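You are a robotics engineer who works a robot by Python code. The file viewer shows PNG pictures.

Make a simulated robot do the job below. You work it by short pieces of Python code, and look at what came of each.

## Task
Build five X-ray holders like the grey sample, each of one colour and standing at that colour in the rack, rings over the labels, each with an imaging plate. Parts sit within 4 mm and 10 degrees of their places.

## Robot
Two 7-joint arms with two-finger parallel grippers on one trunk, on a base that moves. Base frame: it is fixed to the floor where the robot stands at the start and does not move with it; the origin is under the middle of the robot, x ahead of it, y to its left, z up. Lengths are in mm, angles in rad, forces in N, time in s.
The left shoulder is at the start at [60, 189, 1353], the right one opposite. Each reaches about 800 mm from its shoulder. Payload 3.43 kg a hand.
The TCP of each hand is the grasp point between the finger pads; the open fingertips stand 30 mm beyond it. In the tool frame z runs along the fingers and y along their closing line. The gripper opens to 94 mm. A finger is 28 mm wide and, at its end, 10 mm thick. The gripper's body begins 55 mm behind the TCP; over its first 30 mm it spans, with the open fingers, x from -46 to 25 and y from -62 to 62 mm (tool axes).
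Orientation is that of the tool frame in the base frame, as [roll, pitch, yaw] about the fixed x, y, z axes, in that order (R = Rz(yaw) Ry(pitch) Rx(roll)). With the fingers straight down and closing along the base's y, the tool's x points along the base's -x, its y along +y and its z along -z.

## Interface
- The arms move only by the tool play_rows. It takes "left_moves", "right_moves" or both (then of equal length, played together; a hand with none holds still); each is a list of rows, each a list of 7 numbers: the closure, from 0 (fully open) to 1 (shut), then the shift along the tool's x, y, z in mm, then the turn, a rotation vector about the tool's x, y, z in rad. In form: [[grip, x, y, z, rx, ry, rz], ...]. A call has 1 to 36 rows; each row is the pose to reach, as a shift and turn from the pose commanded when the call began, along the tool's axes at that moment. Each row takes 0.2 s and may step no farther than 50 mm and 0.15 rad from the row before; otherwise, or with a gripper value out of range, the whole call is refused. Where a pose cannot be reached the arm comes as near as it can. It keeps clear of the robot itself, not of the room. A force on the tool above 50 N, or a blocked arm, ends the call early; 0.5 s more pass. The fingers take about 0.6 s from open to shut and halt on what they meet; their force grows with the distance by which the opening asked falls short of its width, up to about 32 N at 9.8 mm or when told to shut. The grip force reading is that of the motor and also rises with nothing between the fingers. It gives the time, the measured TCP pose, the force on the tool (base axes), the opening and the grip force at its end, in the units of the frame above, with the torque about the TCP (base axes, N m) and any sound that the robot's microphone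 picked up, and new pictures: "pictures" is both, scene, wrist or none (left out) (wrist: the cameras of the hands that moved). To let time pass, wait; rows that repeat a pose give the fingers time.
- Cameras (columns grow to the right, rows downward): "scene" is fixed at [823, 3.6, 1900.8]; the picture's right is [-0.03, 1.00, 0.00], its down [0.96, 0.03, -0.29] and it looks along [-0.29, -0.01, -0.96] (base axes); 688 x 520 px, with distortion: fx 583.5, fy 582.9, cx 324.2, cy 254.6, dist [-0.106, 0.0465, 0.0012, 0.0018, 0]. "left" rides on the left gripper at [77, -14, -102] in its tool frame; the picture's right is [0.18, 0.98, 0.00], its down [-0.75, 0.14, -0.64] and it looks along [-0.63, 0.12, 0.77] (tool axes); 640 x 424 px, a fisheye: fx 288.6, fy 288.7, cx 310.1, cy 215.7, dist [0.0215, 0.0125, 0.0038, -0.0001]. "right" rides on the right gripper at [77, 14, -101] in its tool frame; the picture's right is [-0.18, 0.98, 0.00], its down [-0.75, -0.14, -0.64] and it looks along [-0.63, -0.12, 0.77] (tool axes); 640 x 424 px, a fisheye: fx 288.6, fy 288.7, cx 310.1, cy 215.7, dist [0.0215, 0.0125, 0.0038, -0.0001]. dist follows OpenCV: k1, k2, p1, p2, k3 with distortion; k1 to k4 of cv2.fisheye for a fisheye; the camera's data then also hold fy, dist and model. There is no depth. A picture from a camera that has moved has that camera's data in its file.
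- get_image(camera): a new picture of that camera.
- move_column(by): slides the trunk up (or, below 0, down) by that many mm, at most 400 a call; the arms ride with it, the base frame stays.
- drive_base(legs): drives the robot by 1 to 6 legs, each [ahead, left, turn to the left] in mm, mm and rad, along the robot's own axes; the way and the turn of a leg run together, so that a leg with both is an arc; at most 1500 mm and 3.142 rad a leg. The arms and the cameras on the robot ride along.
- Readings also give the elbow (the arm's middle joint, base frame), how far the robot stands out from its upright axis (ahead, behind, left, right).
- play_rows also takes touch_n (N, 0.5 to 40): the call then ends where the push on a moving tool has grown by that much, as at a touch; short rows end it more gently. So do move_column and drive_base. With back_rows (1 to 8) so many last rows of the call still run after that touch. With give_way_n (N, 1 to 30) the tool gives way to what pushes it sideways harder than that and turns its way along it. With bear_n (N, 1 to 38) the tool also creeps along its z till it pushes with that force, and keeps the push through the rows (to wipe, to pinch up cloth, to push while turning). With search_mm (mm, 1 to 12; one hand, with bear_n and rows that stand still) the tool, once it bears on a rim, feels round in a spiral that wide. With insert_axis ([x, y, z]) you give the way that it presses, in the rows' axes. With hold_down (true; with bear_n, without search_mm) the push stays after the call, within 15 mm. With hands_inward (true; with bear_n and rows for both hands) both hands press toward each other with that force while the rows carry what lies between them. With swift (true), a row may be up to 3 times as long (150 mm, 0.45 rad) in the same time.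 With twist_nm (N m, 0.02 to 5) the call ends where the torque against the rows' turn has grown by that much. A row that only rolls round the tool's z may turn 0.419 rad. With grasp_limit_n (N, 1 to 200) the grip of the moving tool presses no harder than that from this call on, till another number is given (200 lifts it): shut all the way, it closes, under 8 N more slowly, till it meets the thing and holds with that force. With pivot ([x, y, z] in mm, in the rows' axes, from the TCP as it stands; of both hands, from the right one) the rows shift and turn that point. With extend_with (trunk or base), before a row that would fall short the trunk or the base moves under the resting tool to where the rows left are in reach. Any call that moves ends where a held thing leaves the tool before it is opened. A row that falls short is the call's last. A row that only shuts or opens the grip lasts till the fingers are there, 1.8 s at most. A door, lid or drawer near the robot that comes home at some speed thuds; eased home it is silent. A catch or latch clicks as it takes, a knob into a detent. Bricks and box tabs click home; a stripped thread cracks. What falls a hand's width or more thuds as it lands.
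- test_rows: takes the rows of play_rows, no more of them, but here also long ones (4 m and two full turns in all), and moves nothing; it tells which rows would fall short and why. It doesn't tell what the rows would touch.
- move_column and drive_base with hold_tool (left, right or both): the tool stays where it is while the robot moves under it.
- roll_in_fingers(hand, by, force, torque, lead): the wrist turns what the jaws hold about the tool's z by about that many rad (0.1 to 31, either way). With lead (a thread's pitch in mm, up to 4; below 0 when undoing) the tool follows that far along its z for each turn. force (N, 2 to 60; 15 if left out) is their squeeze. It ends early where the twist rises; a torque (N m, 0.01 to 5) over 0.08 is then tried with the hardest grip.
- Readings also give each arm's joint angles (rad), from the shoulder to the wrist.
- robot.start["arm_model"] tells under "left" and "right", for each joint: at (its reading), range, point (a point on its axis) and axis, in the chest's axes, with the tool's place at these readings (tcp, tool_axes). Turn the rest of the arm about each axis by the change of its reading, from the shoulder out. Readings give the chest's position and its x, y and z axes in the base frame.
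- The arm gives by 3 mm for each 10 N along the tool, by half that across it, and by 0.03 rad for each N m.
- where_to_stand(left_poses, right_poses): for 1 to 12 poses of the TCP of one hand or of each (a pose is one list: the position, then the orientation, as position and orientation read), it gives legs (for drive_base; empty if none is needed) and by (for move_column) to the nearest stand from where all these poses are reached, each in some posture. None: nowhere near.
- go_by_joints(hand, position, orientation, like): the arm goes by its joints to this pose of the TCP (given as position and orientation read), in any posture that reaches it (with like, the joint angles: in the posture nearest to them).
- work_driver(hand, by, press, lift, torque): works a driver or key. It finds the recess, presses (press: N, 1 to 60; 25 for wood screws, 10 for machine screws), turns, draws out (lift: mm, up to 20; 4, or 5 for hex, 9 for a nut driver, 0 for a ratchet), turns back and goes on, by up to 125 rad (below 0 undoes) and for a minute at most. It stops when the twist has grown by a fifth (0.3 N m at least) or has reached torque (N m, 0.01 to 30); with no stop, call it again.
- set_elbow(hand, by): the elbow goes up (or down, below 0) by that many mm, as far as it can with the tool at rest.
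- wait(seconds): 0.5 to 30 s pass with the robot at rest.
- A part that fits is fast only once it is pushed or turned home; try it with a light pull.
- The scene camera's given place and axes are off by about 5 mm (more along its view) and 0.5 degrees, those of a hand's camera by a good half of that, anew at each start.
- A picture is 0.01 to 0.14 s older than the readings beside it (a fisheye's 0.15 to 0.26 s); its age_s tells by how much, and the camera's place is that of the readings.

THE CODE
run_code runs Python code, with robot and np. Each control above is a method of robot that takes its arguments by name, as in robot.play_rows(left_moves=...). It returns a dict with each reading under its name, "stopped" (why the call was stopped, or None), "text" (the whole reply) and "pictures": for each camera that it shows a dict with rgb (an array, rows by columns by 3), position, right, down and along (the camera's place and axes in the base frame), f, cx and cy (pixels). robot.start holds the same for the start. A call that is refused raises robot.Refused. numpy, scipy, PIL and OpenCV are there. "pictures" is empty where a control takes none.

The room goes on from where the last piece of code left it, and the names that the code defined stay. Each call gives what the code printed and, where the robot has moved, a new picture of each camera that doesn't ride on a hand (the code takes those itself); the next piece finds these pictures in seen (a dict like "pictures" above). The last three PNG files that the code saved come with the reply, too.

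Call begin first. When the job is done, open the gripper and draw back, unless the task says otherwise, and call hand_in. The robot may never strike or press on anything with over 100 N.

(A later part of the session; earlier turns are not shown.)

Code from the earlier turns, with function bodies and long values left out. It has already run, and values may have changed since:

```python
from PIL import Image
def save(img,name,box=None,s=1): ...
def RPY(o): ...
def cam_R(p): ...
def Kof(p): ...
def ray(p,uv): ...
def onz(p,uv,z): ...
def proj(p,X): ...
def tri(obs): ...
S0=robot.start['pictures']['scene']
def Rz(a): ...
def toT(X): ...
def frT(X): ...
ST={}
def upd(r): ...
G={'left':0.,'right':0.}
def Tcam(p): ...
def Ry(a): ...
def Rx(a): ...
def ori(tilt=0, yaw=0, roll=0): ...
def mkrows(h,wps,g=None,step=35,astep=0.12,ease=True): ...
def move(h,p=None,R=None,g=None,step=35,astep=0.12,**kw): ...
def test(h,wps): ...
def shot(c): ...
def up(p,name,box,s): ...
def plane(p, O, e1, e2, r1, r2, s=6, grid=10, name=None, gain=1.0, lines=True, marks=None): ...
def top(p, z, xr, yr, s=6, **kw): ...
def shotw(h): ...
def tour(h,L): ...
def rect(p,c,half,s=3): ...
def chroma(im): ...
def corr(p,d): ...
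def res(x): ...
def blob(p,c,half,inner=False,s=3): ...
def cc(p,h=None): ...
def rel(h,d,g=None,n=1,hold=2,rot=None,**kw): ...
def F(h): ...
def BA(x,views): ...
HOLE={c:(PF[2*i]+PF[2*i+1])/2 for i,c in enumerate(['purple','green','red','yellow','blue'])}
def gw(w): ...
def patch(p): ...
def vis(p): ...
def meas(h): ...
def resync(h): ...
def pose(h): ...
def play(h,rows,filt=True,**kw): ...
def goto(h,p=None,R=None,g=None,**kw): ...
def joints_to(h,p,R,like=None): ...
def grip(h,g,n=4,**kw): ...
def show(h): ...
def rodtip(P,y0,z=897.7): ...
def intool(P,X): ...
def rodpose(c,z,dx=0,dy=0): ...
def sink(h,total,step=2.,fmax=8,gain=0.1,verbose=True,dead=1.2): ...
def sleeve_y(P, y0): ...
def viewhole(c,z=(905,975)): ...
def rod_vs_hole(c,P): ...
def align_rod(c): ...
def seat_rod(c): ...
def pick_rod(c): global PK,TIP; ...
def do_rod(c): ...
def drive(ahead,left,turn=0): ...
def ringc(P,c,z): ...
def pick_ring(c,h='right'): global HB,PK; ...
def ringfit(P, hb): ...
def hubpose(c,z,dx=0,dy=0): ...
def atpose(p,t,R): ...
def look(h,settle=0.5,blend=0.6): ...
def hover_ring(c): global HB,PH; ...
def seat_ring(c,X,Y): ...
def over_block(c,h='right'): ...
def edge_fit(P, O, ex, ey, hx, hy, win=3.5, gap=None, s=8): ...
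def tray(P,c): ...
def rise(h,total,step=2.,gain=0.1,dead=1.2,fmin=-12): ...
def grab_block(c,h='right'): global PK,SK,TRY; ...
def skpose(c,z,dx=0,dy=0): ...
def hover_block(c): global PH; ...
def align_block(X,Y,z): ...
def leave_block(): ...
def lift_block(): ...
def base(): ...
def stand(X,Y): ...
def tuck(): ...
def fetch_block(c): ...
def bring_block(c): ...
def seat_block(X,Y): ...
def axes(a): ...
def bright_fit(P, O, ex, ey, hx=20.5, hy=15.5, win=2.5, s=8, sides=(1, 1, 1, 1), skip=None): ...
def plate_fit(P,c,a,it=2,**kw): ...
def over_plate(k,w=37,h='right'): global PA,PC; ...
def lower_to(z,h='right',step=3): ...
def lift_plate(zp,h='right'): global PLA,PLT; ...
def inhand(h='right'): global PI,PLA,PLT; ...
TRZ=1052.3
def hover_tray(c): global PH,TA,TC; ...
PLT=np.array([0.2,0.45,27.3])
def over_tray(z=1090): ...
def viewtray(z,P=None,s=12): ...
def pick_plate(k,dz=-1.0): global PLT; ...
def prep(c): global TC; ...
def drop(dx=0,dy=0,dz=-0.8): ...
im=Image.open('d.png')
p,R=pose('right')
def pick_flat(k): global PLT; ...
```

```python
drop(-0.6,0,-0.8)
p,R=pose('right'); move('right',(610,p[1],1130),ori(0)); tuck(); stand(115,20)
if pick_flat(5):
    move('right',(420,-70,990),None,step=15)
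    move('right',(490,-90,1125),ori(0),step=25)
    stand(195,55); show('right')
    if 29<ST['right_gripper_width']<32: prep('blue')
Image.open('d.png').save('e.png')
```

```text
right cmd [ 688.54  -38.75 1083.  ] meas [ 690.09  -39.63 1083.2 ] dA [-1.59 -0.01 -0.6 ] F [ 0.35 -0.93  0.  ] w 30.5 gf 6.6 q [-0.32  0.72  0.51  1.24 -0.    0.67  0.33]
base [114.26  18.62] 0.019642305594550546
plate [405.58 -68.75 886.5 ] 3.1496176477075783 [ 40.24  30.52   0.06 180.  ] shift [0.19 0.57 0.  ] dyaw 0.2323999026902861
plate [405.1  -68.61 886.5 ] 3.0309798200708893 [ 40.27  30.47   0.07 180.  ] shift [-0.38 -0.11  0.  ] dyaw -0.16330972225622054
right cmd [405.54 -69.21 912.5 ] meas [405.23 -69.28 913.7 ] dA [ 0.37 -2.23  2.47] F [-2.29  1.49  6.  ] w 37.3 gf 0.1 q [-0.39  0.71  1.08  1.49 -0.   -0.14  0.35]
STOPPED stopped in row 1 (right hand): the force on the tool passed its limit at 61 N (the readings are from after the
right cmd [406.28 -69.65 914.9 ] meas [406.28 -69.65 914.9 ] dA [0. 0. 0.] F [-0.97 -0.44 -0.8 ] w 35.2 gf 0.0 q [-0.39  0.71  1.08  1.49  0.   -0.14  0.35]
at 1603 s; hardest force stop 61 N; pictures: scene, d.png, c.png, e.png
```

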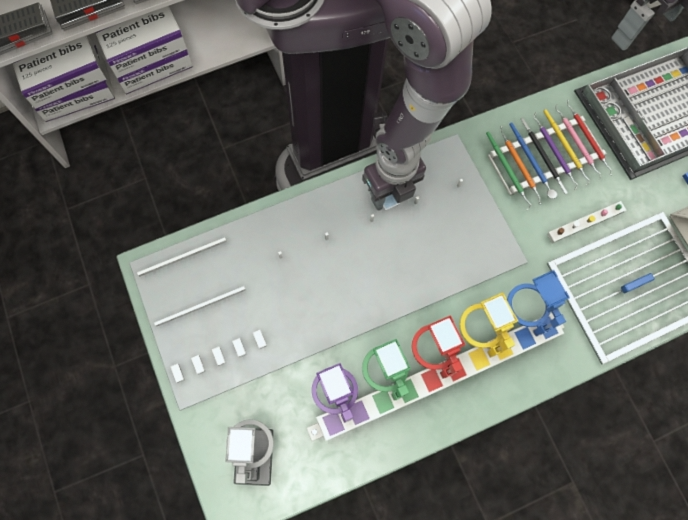

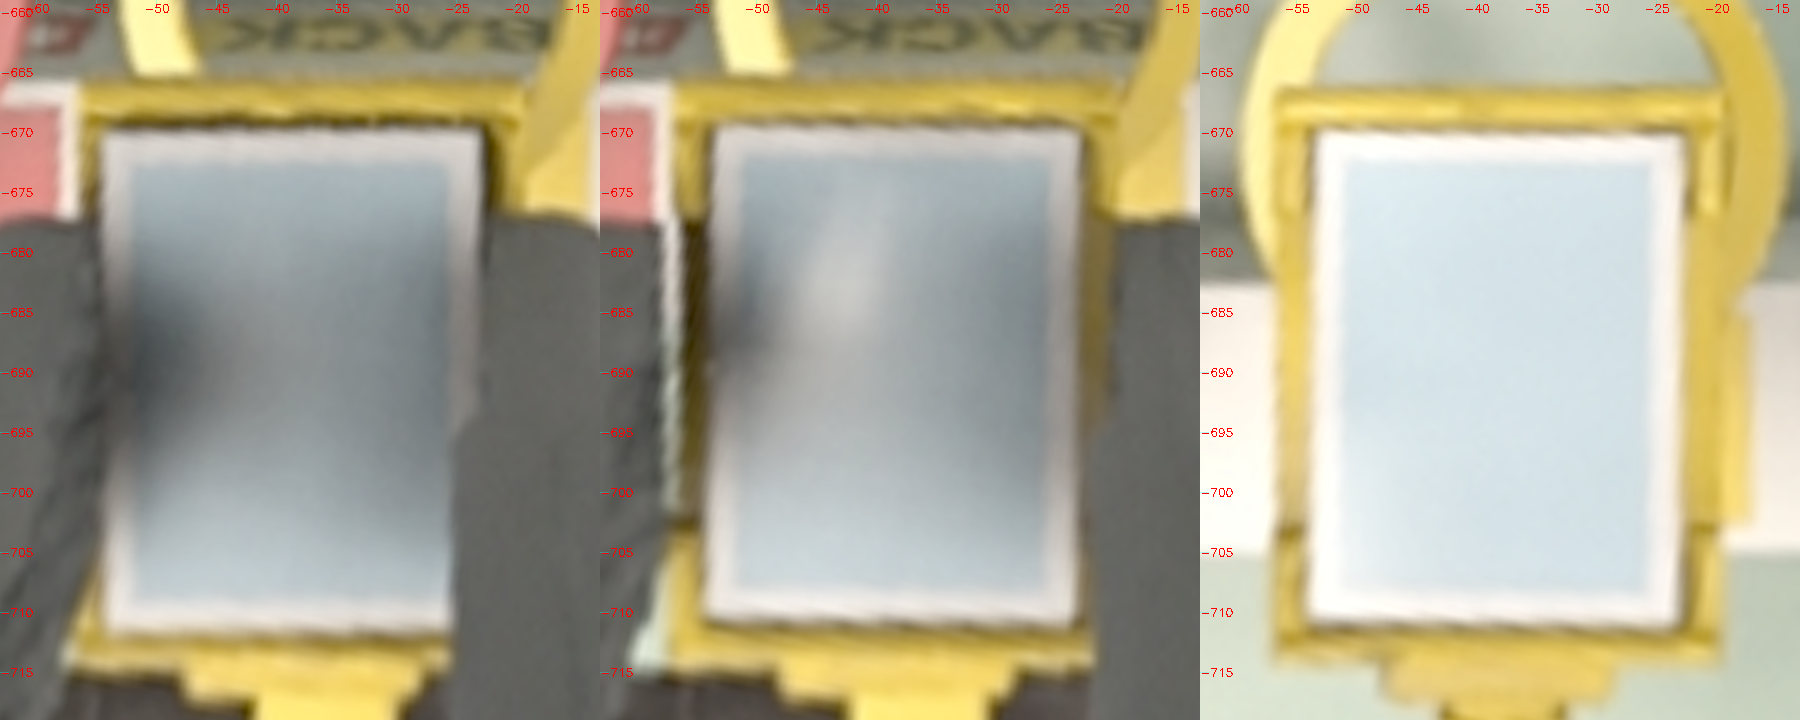

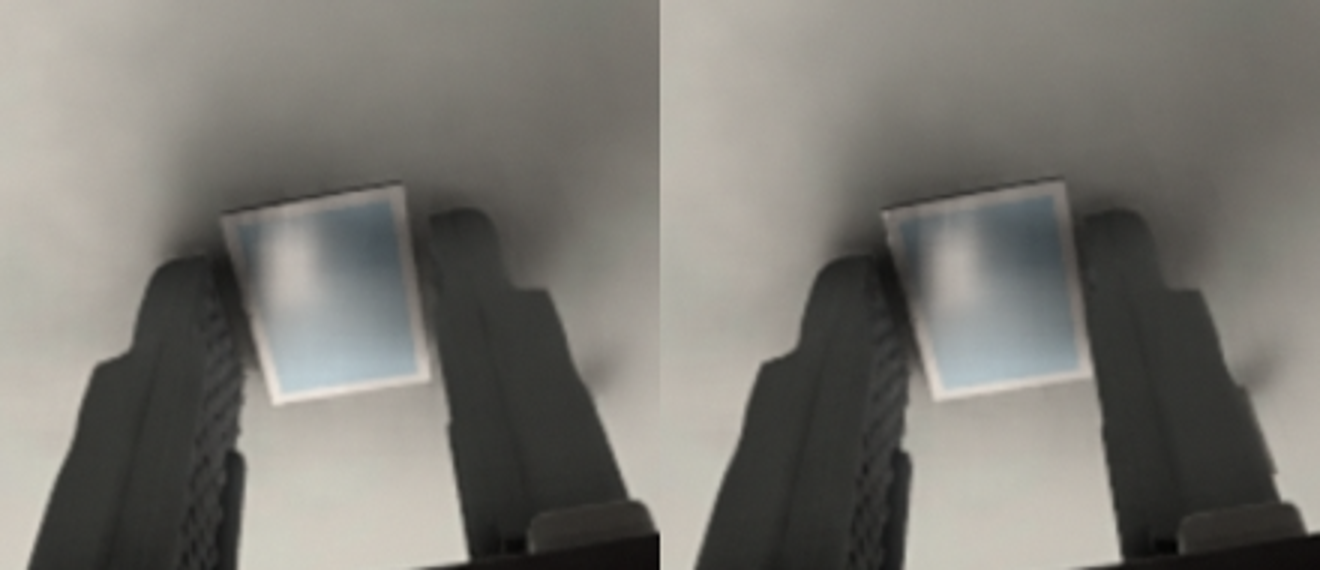

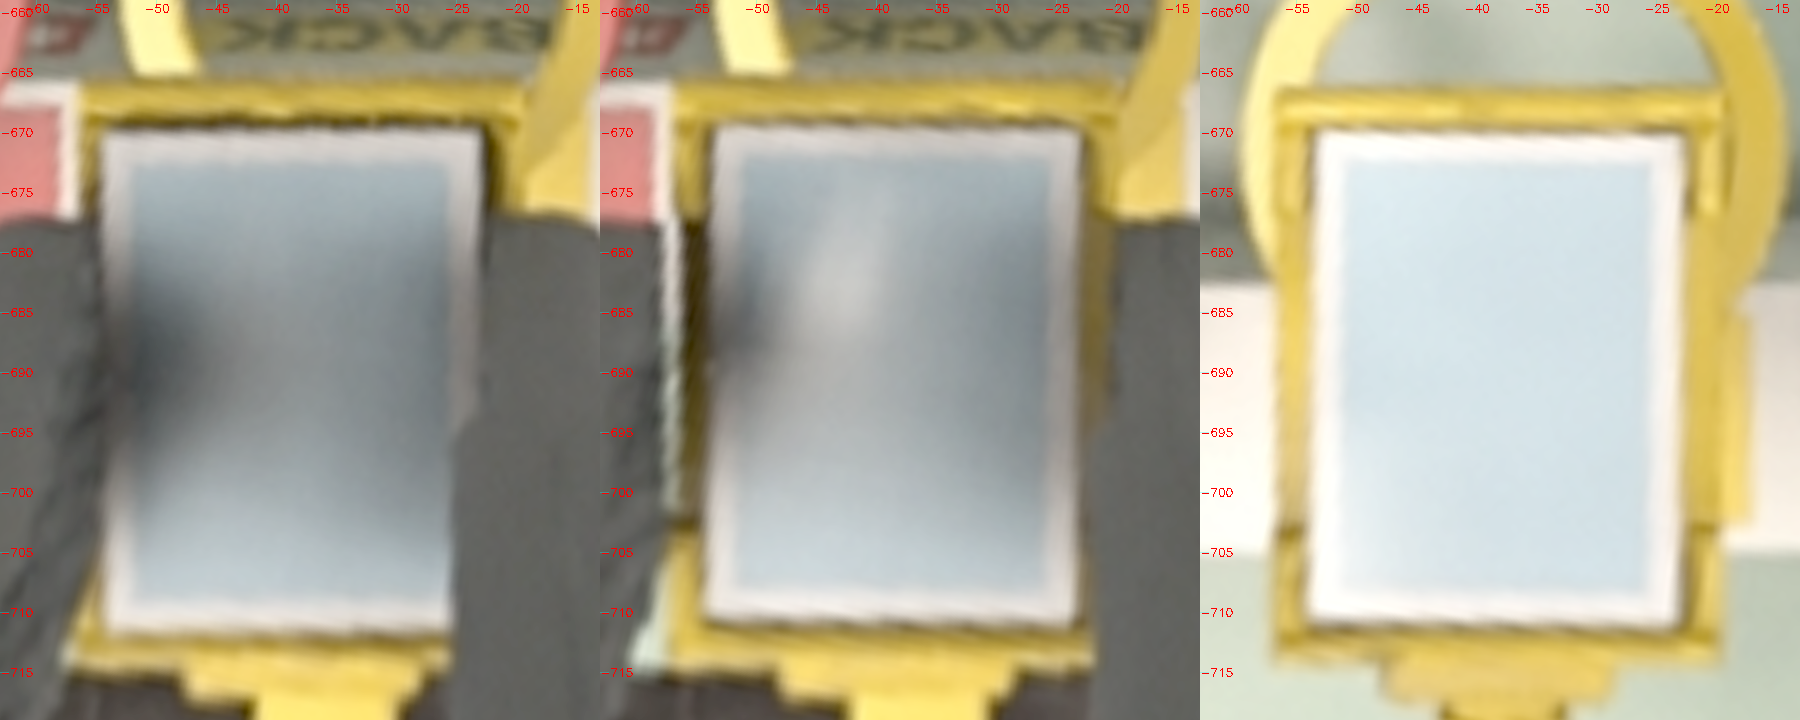

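```python
print(ST['text'])
G['right']=gw(35.2)
rel('right',(0,0,4),n=4,hold=3); show('right')
def Fm(h='right',s=1.5):
    upd(robot.wait(seconds=s)); return F(h)
f0=Fm(s=3); print('free',f0)
P=look('right'); print(plate_fit(P,(405.3,-68.8,886.5),3.0),P['tcp'])
for i in range(22):
    rel('right',(0,0,-0.3 if i>4 else -0.6),hold=2,filt=False); f=Fm(s=2)-f0; print(pose('right')[0],meas('right')[0],f)
    if f[2]>0.8: break
save(look('right')['rgb'],'a.png',(200,70,420,260),4)
```

```text
time: 1603.3
left_position: [213.6, 479.2, 1189.6]
left_orientation: [3.14, 0.001, -2.536]
left_wrist_force: [-0.3, 1.0, 0.3]
left_mean force: [0.09, 0.0, -0.06]
left_torque: [-0.01, -0.01, 0.0]
left_gripper_width: 94.0
left_gripper_force: 0.0
left_joint angles: [0.536, 0.051, 0.431, 2.211, -0.003, 0.447, -0.372]
left_elbow: [129.7, 353.4, 1622.7]
right_position: [398.4, 105.4, 915.0]
right_orientation: [-3.141, 0.0, -2.659]
right_wrist_force: [0.0, -0.9, -0.5]
right_mean force: [0.31, 0.41, -0.47]
right_torque: [-0.02, 0.0, 0.0]
right_gripper_width: 35.2
right_gripper_force: 0.0
right_joint angles: [-0.387, 0.714, 1.077, 1.489, 0.003, -0.138, 0.344]
right_elbow: [399.9, 105.7, 1392.5]
trunk travel left (down, up): [-913.0, 77.0]
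robot x, y, heading: [96.5, 64.5, 0.448]
stands out: [373.0, 265.0, 387.0, 273.0]
chest position: [95.1, 66.2, 1340.6]
chest axes: [[0.9027, 0.4302, -0.0011], [-0.4302, 0.9027, -0.0007], [0.0007, 0.0011, 1.0]]
stops so far: 1, the hardest at 61 N
right cmd [405.35 -69.39 918.4 ] meas [404.42 -69.13 917.9 ] dA [0. 0. 0.] F [ 0.2   0.68 -0.1 ] w 35.2 gf 0.0 q [-0.39  0.7   1.08  1.5   0.   -0.14  0.35]
free [ 0.26  0.32 -0.1 ]
(array([405.17, -68.43, 886.5 ]), np.float64(3.0602529673778665), array([ 40.26,  30.59,   0.08, 180.  ])) [405.39 -69.3  918.15]
[405.35 -69.39 917.8 ] [404.42 -69.13 917.9 ] [-1.21  0.    0.  ]
[405.35 -69.39 917.2 ] [405.44 -70.04 916.5 ] [ 0.31  0.19 -0.2 ]
[405.35 -69.39 916.6 ] [405.31 -70.09 916.  ] [-0.3  -0.41 -0.2 ]
[405.35 -69.39 916.  ] [405.86 -70.56 916.7 ] [-0.22 -0.23 -0.4 ]
[405.35 -69.39 915.4 ] [407.14 -70.16 914.4 ] [-0.11  0.49  0.  ]
[405.35 -69.39 915.1 ] [407.14 -70.16 914.4 ] [-0.57 -0.29  0.1 ]
[405.35 -69.39 914.8 ] [407.14 -70.16 914.4 ] [-0.01 -0.98  0.  ]
[405.35 -69.39 914.5 ] [405.96 -69.62 914.  ] [-0.42 -0.69  0.7 ]
[405.35 -69.39 914.2 ] [405.96 -69.62 914.  ] [ 0.56 -0.7  -0.4 ]
[405.35 -69.39 913.9 ] [405.69 -69.49 913.9 ] [ 0.83 -0.82  0.5 ]
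[405.35 -69.39 913.6 ] [405.69 -69.49 913.9 ] [ 0.38 -0.61  2.  ]
at 1639 s; pictures: scene, a.png
```

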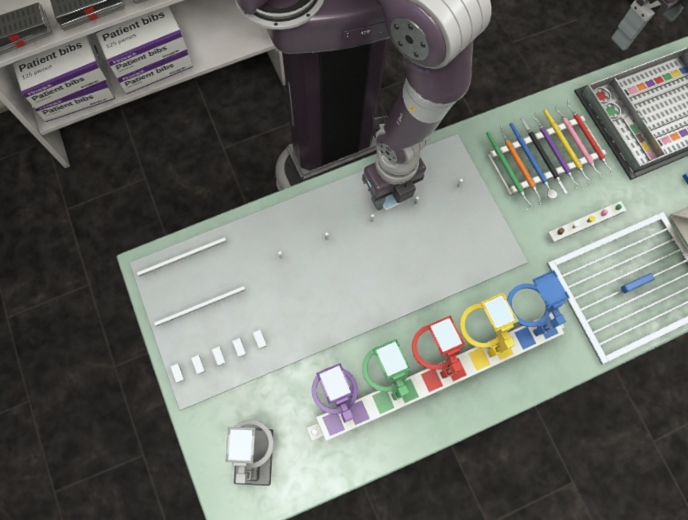

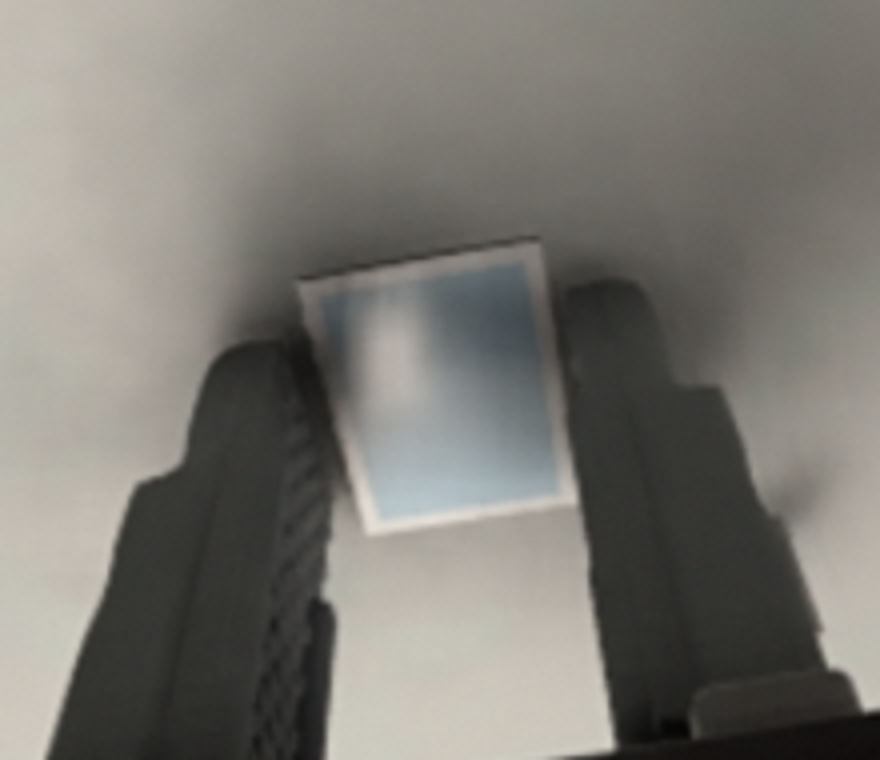

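```python
def Fm(h='right',s=2):
    upd(robot.wait(seconds=s)); return toT(ST[h+'_mean force'])
print(Fm())
for i in range(4):
    rel('right',(0,0,0.3),hold=2,filt=False); f=Fm(); print(pose('right')[0],meas('right')[0],f)
    if f[2]<0.45: break
r=grip('right',1,8,grasp_limit_n=6,filt=False); show('right')
Pb=look('right')
if 29<ST['right_gripper_width']<32 and not r['stopped']:
    rel('right',(0,0,5),n=6,filt=False); p,R=pose('right'); move('right',p+[0,0,20],R,step=8); Pc=look('right'); show('right')
    save(np.hstack([q['rgb'][70:260,200:420] for q in(Pb,Pc)]),'c.png',s=3)
else: save(Pb['rgb'],'c.png',(200,70,420,260),4)
```

```text
[ 1.02 -0.3   1.79]
[405.35 -69.39 913.9 ] [405.73 -69.4  913.9 ] [ 1.5  -0.31  2.07]
[405.35 -69.39 914.2 ] [405.73 -69.4  913.9 ] [ 1.42 -0.72  2.34]
[405.35 -69.39 914.5 ] [405.73 -69.4  913.9 ] [ 1.35 -0.6   2.48]
[405.35 -69.39 914.8 ] [406.28 -69.65 914.3 ] [ 0.06 -0.08  0.03]
right cmd [405.35 -69.39 914.8 ] meas [404.2  -70.35 913.8 ] dA [-1.11  1.94  0.  ] F [-0.47  0.65 -0.1 ] w 30.8 gf 4.1 q [-0.39  0.71  1.07  1.49  0.01 -0.13  0.34]
right cmd [405.29 -69.89 939.7 ] meas [405.16 -70.9  939.2 ] dA [-0.74  1.3   0.  ] F [ 0.41 -0.08 -0.3 ] w 30.8 gf 4.3 q [-0.39  0.62  1.07  1.57  0.01 -0.11  0.34]
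at 1658 s; pictures: scene, c.png
```

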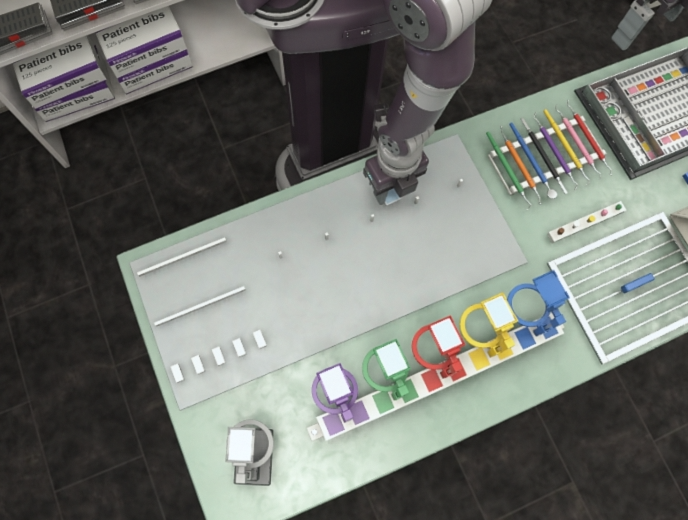

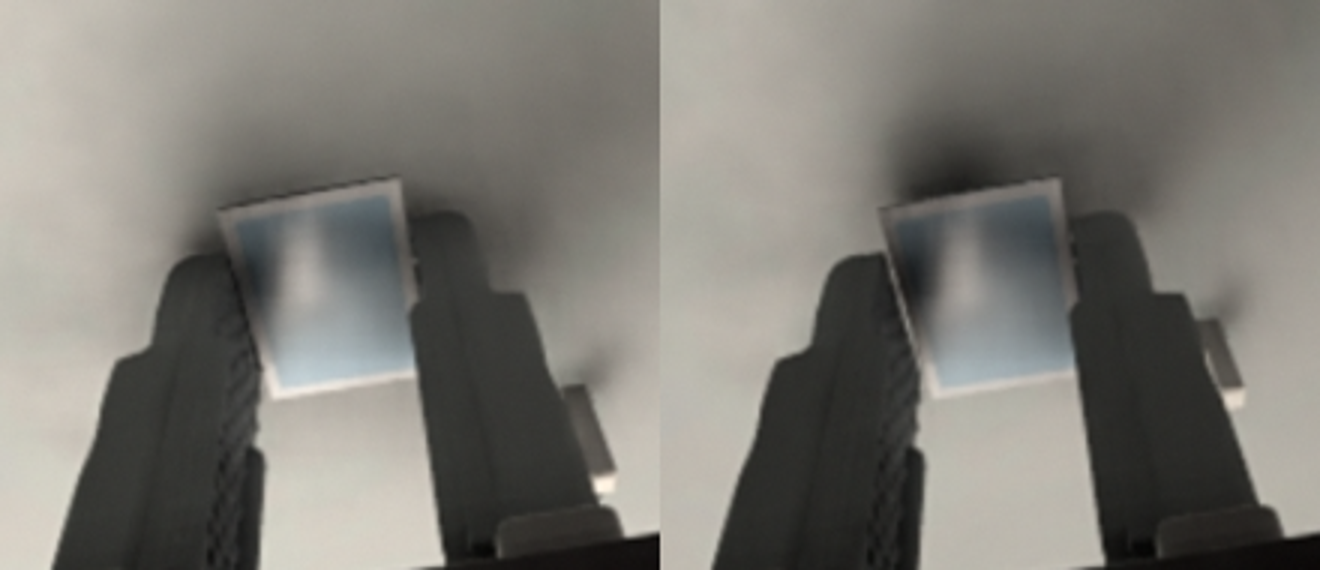

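```python
move('right',(440,-70,965),ori(0),step=8,astep=.03)
stand(195,55); show('right')
PLT=np.array([0.7,0.45,28.8])
if 29<ST['right_gripper_width']<32:
    move('right',(560,0,1125),ori(0),step=15); show('right')
    if 29<ST['right_gripper_width']<32: prep('blue')
```

```text
base [196.55  54.15] 0.016642305594550544
right cmd [520.82 -33.79 965.5 ] meas [520.82 -33.79 965.5 ] dA [0. 0. 0.] F [ 0.25 -0.66  0.3 ] w 30.8 gf 4.2 q [-0.34  0.65  0.87  1.66 -0.03 -0.04  0.38]
right cmd [ 559.05   -1.22 1124.  ] meas [ 558.11   -2.45 1123.  ] dA [-0.3  -0.    1.62] F [ 0.95 -0.32 -0.4 ] w 30.8 gf 3.9 q [-0.39  0.24  0.69  1.79  0.    0.42  0.4 ]
tray [ 690.05   51.06 1052.3 ] 0.5302670143204431 [-0.   -0.   -0.14 47.66 36.29  0.14]
right cmd [ 690.     50.16 1083.8 ] meas [ 688.53   51.34 1083.9 ] dA [ 3.62 -2.97  1.48] F [-0.17 -0.14  0.5 ] w 30.8 gf 3.9 q [-0.38  0.76  0.47  1.23  0.    0.68  0.38]
plate z 1055.0163656966604 centre [ 689.19   50.97 1055.02]
at 1680 s; pictures: scene, b.png, a.png
```

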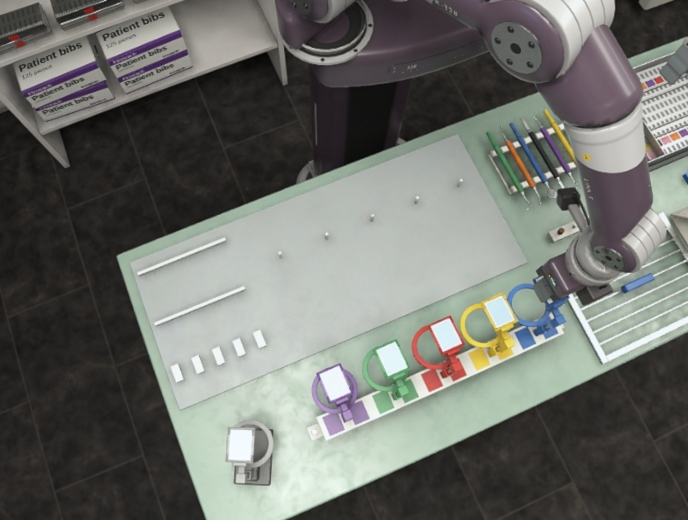

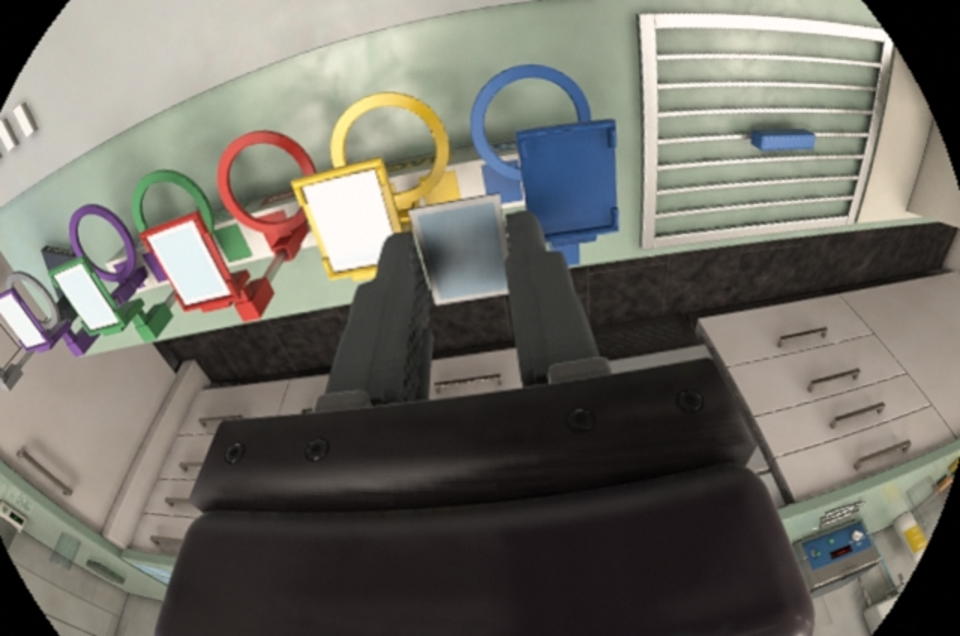

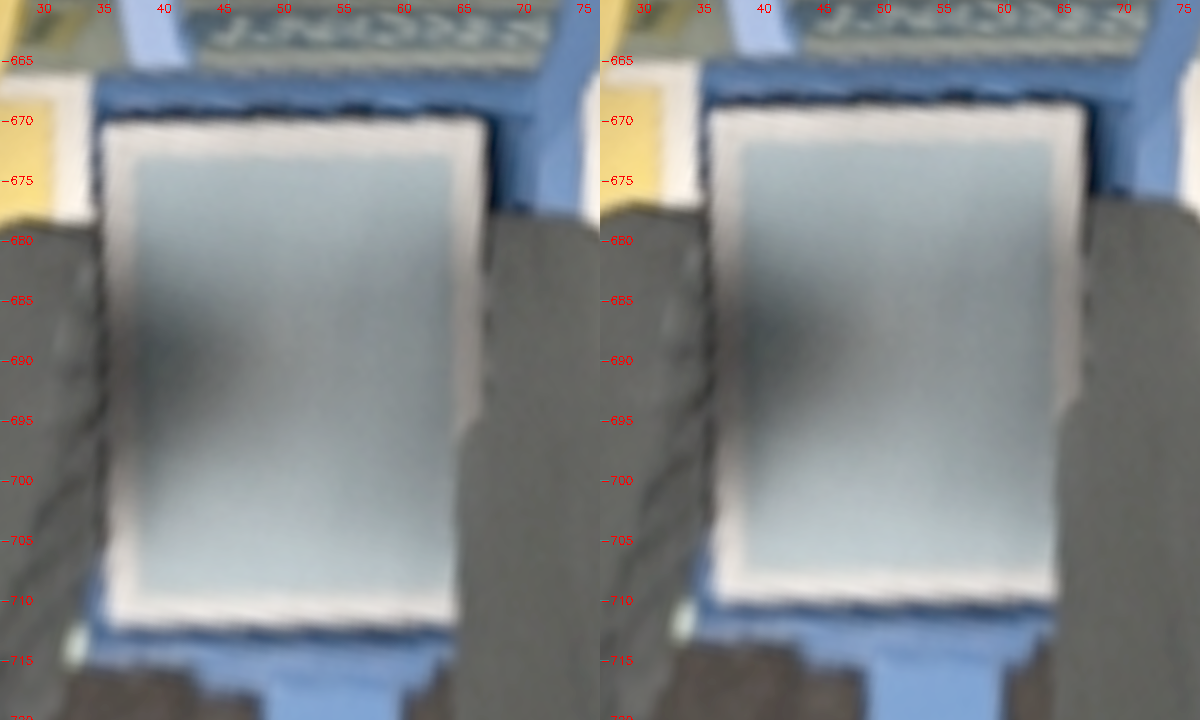

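```python
rel('right',(0.6,1.4,0),hold=3,filt=False); show('right')
P=look('right'); zp=(P['tcp']+P['R']@PLT)[2]
save(np.hstack([viewtray(TRZ,P),viewtray(zp,P)]),'a.png')
```

```text
right cmd [ 690.6    51.56 1083.8 ] meas [ 689.79   51.2  1083.3 ] dA [ 3.62 -2.97  1.48] F [-1.23 -0.76  0.2 ] w 30.8 gf 4.0 q [-0.38  0.76  0.47  1.22  0.    0.68  0.39]
at 1682 s; pictures: scene, a.png
```

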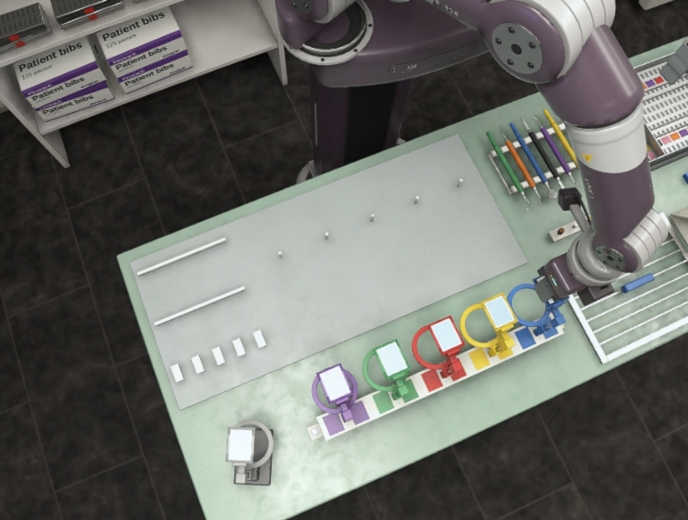

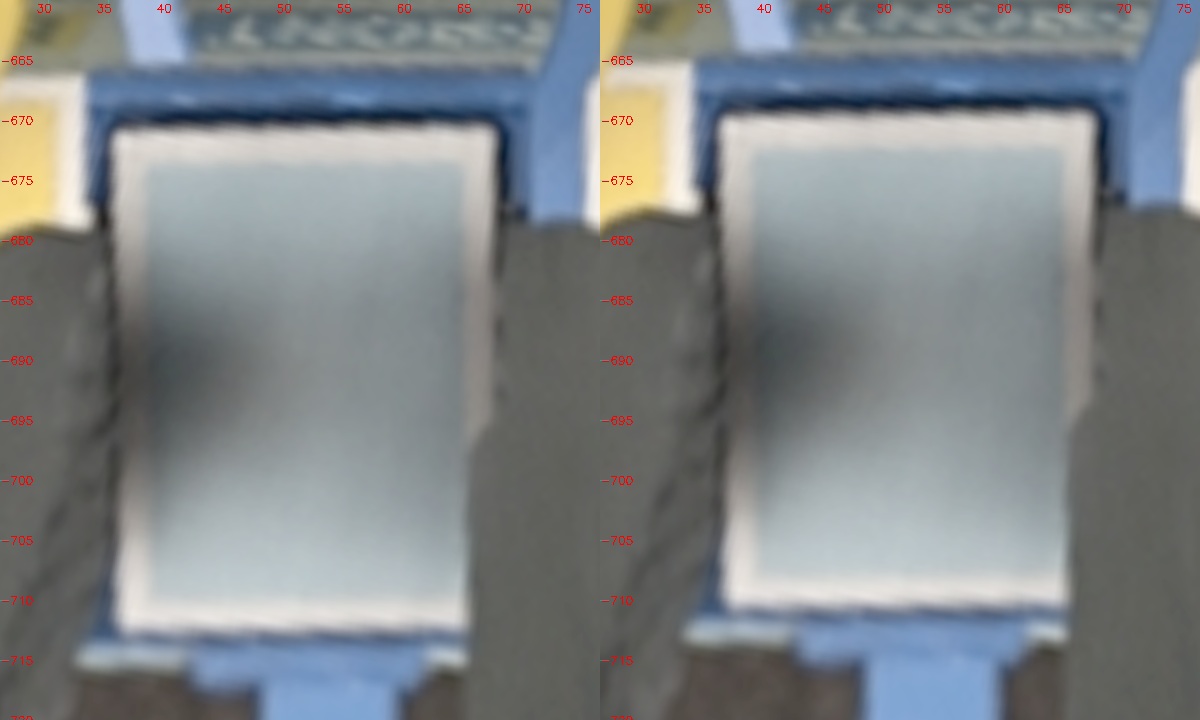

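```python
drop(0,0.1,-0.6)
p,R=pose('right'); move('right',(600,p[1],1140),ori(0),g=0); tuck(); stand(120,-60)
FV=[]
for y in (-300,-125,-10):
    wp=[((570,y,1085),ori(42))]
    t=test('right',wp)
    if t.startswith('every'): goto('right',*wp[0]); FV.append(look('right'))
    else: print(y,t)
save(np.vstack([np.rot90(v['rgb'][:290],2) for v in FV]),'a.png',s=2)
```

```text
right cmd [ 690.6    51.66 1083.2 ] meas [ 690.51   51.09 1083.  ] dA [ 3.62 -2.97  1.48] F [ 0.5  -0.12 -0.2 ] w 30.8 gf 3.9 q [-0.39  0.76  0.47  1.22  0.    0.68  0.39]
base [112.58 -58.  ] 0.01264230559455054
at 1706 s; pictures: scene, d.png, a.png
```

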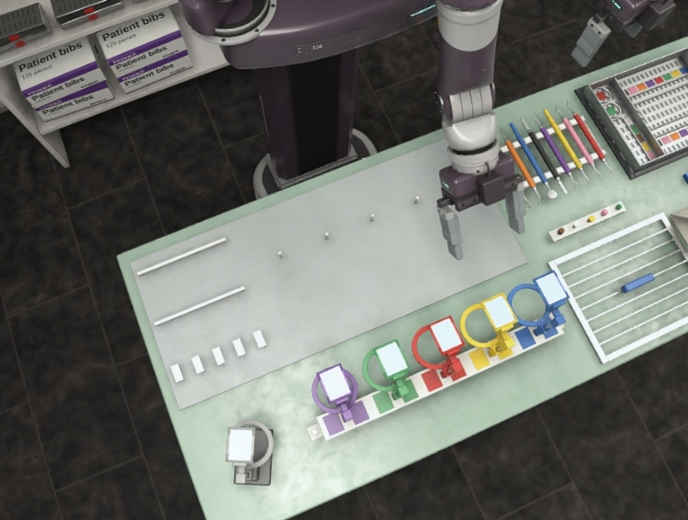

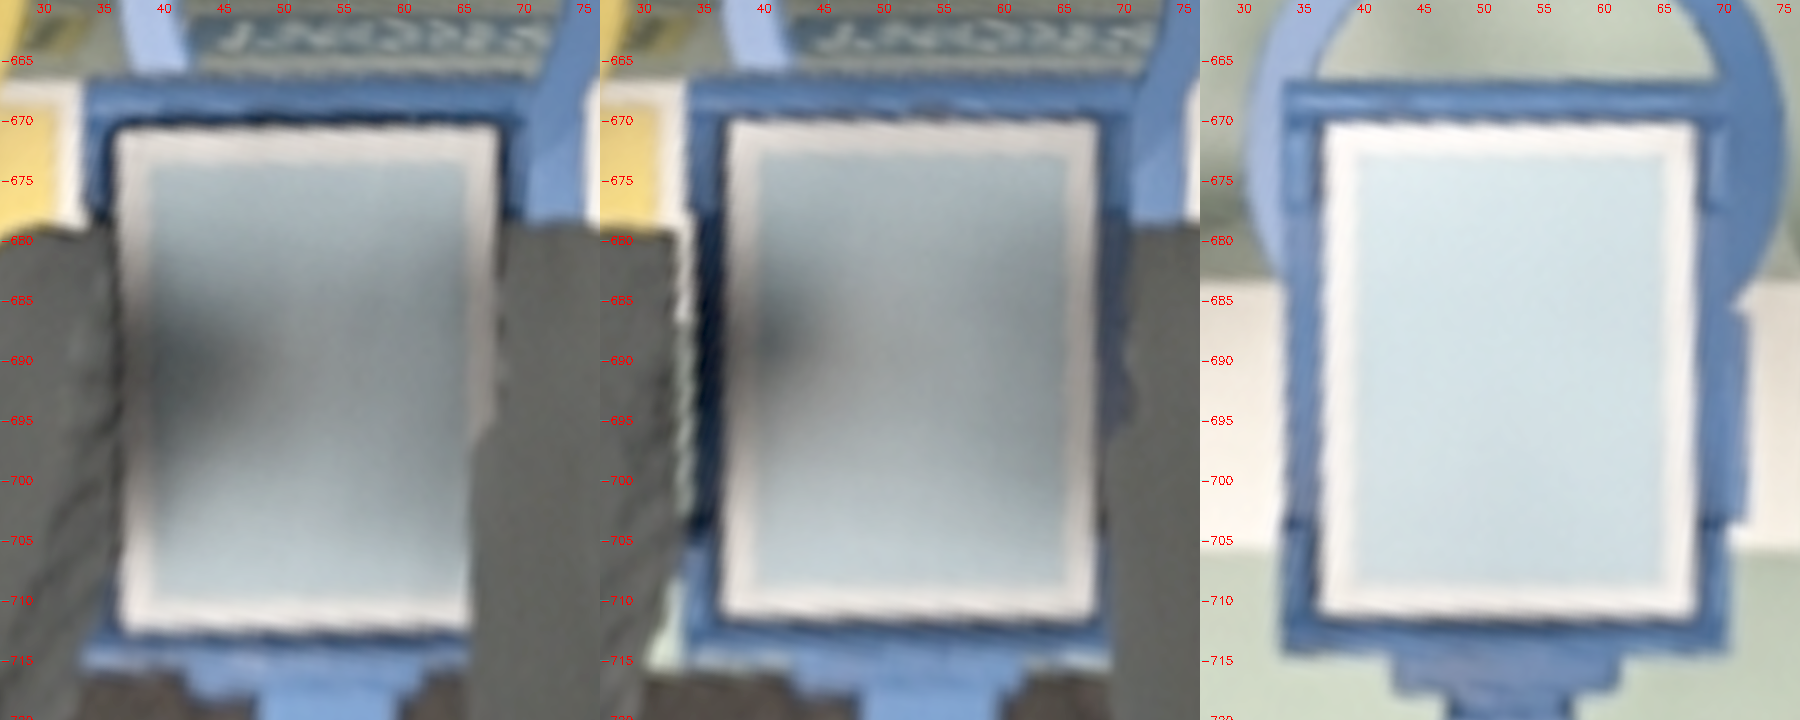

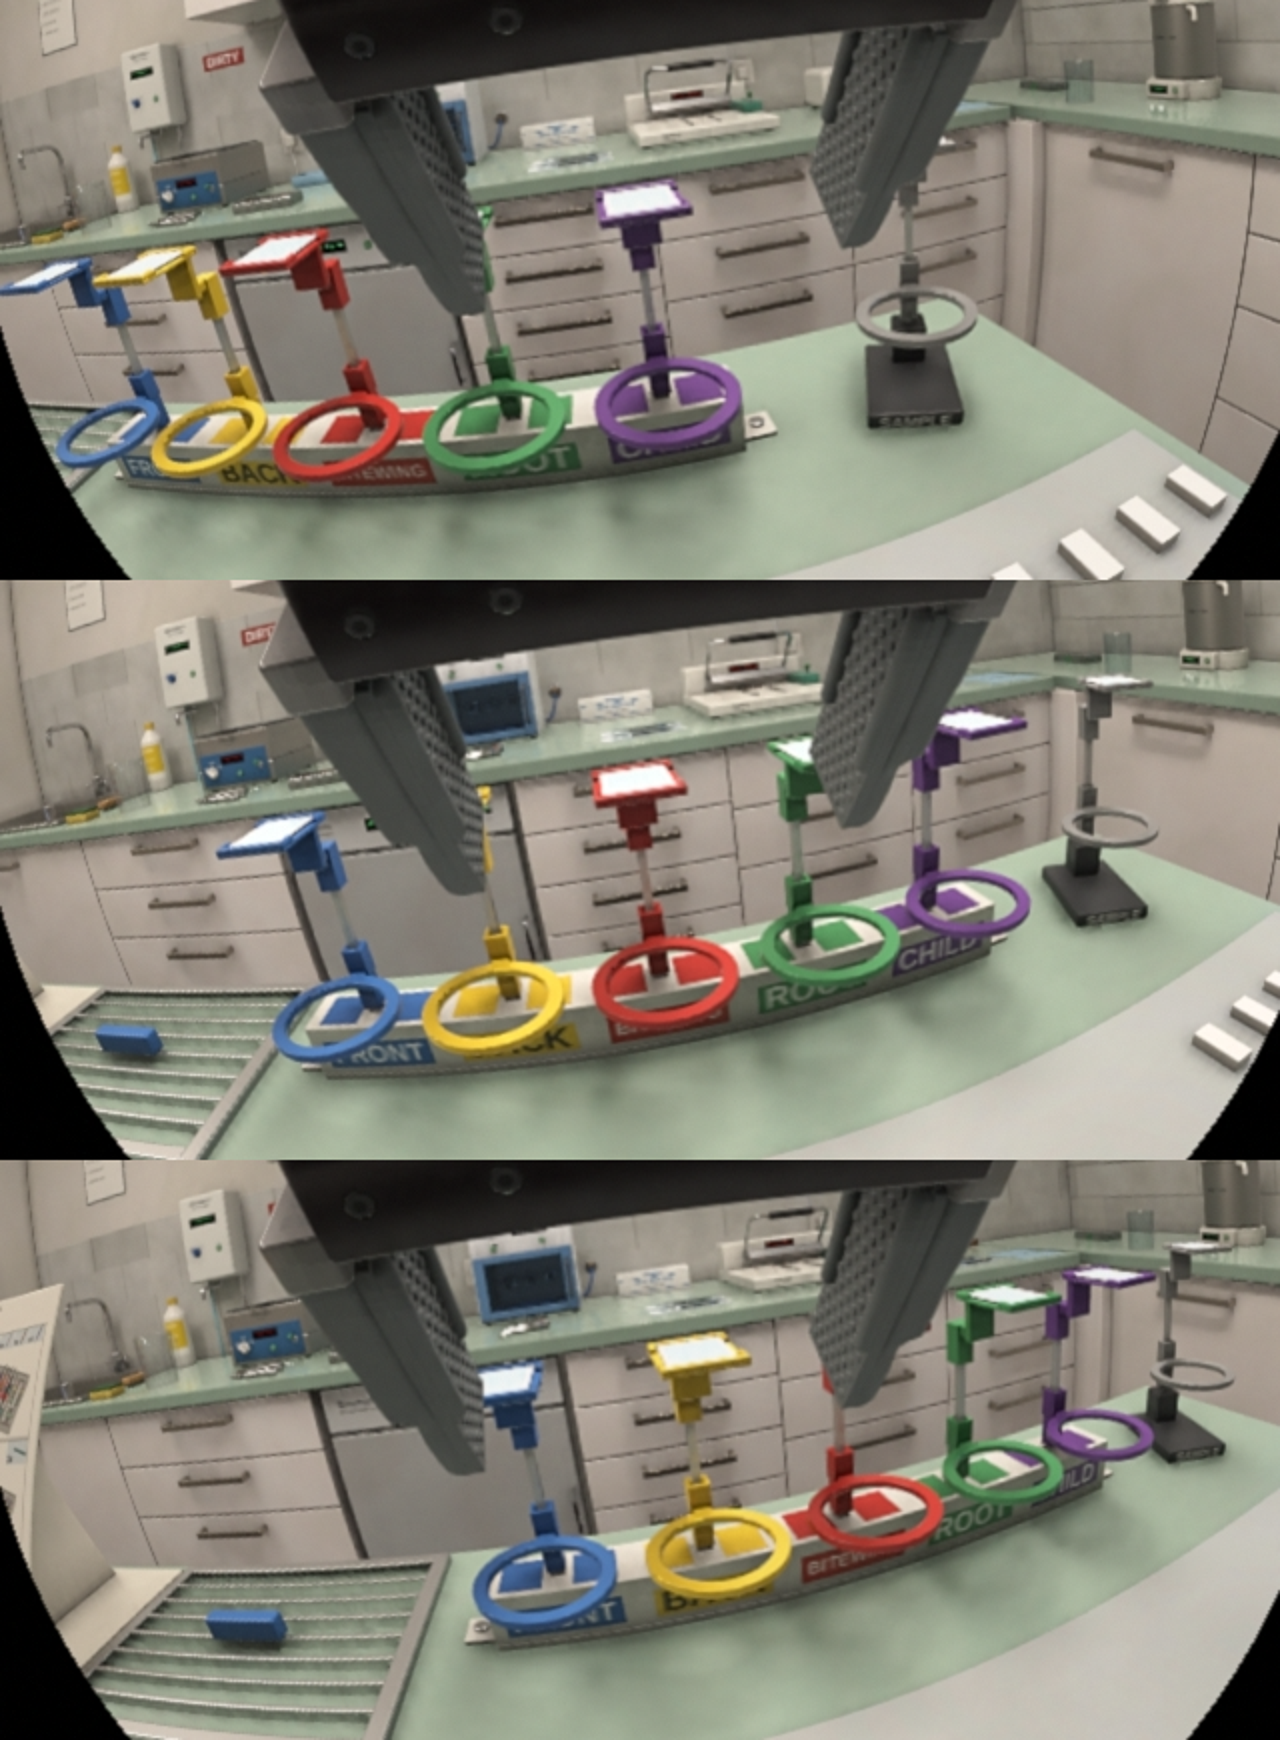

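```python
ims=[]
for c,v in [('purple',FV[0]),('green',FV[1]),('red',FV[0]),('yellow',FV[1]),('blue',FV[1])]:
    H=HOLE[c]; ims.append(plane(v,(732,0,0),(0,1,0),(0,0,1),(round(H[1])-25,round(H[1])+25),(905,1065),5,grid=10,gain=1.3))
ims.append(plane(FV[1],(754,0,0),(0,1,0),(0,0,1),(-495,-445),(905,1065),5,grid=10,gain=1.3))
save(np.hstack(ims),'a.png')
move('right',(470,-120,1170),ori(30),g=0)
robot.play_rows(right_moves=[[0,0,0,0,0,0,0]]*3,grasp_limit_n=200)
stand(20,-60); upd(robot.wait(seconds=3))
S=look('scene'); show('right'); show('left')
save(np.hstack([S0['rgb'],S['rgb']]),'b.png',s=1.3)
save(S['rgb'],'c.png',(210,260,590,500),4)
```

```text
base [ 24.4  -59.95] 0.017642305594550545
right cmd [ 376.27 -123.34 1168.9 ] meas [ 379.19 -123.68 1168.5 ] dA [0. 0. 0.] F [ 0.6  -0.38 -0.3 ] w 93.8 gf 0.0 q [-0.56  0.09  0.61  2.27  0.81 -0.39 -0.25]
left cmd [ 302.61  268.13 1188.8 ] meas [ 303.98  268.71 1189.4 ] dA [0. 0. 0.] F [0.24 0.77 0.1 ] w 94.0 gf 0.0 q [ 0.54  0.    0.56  2.14 -0.    0.44 -0.37]
at 1714 s; pictures: scene, a.png, b.png, c.png
```

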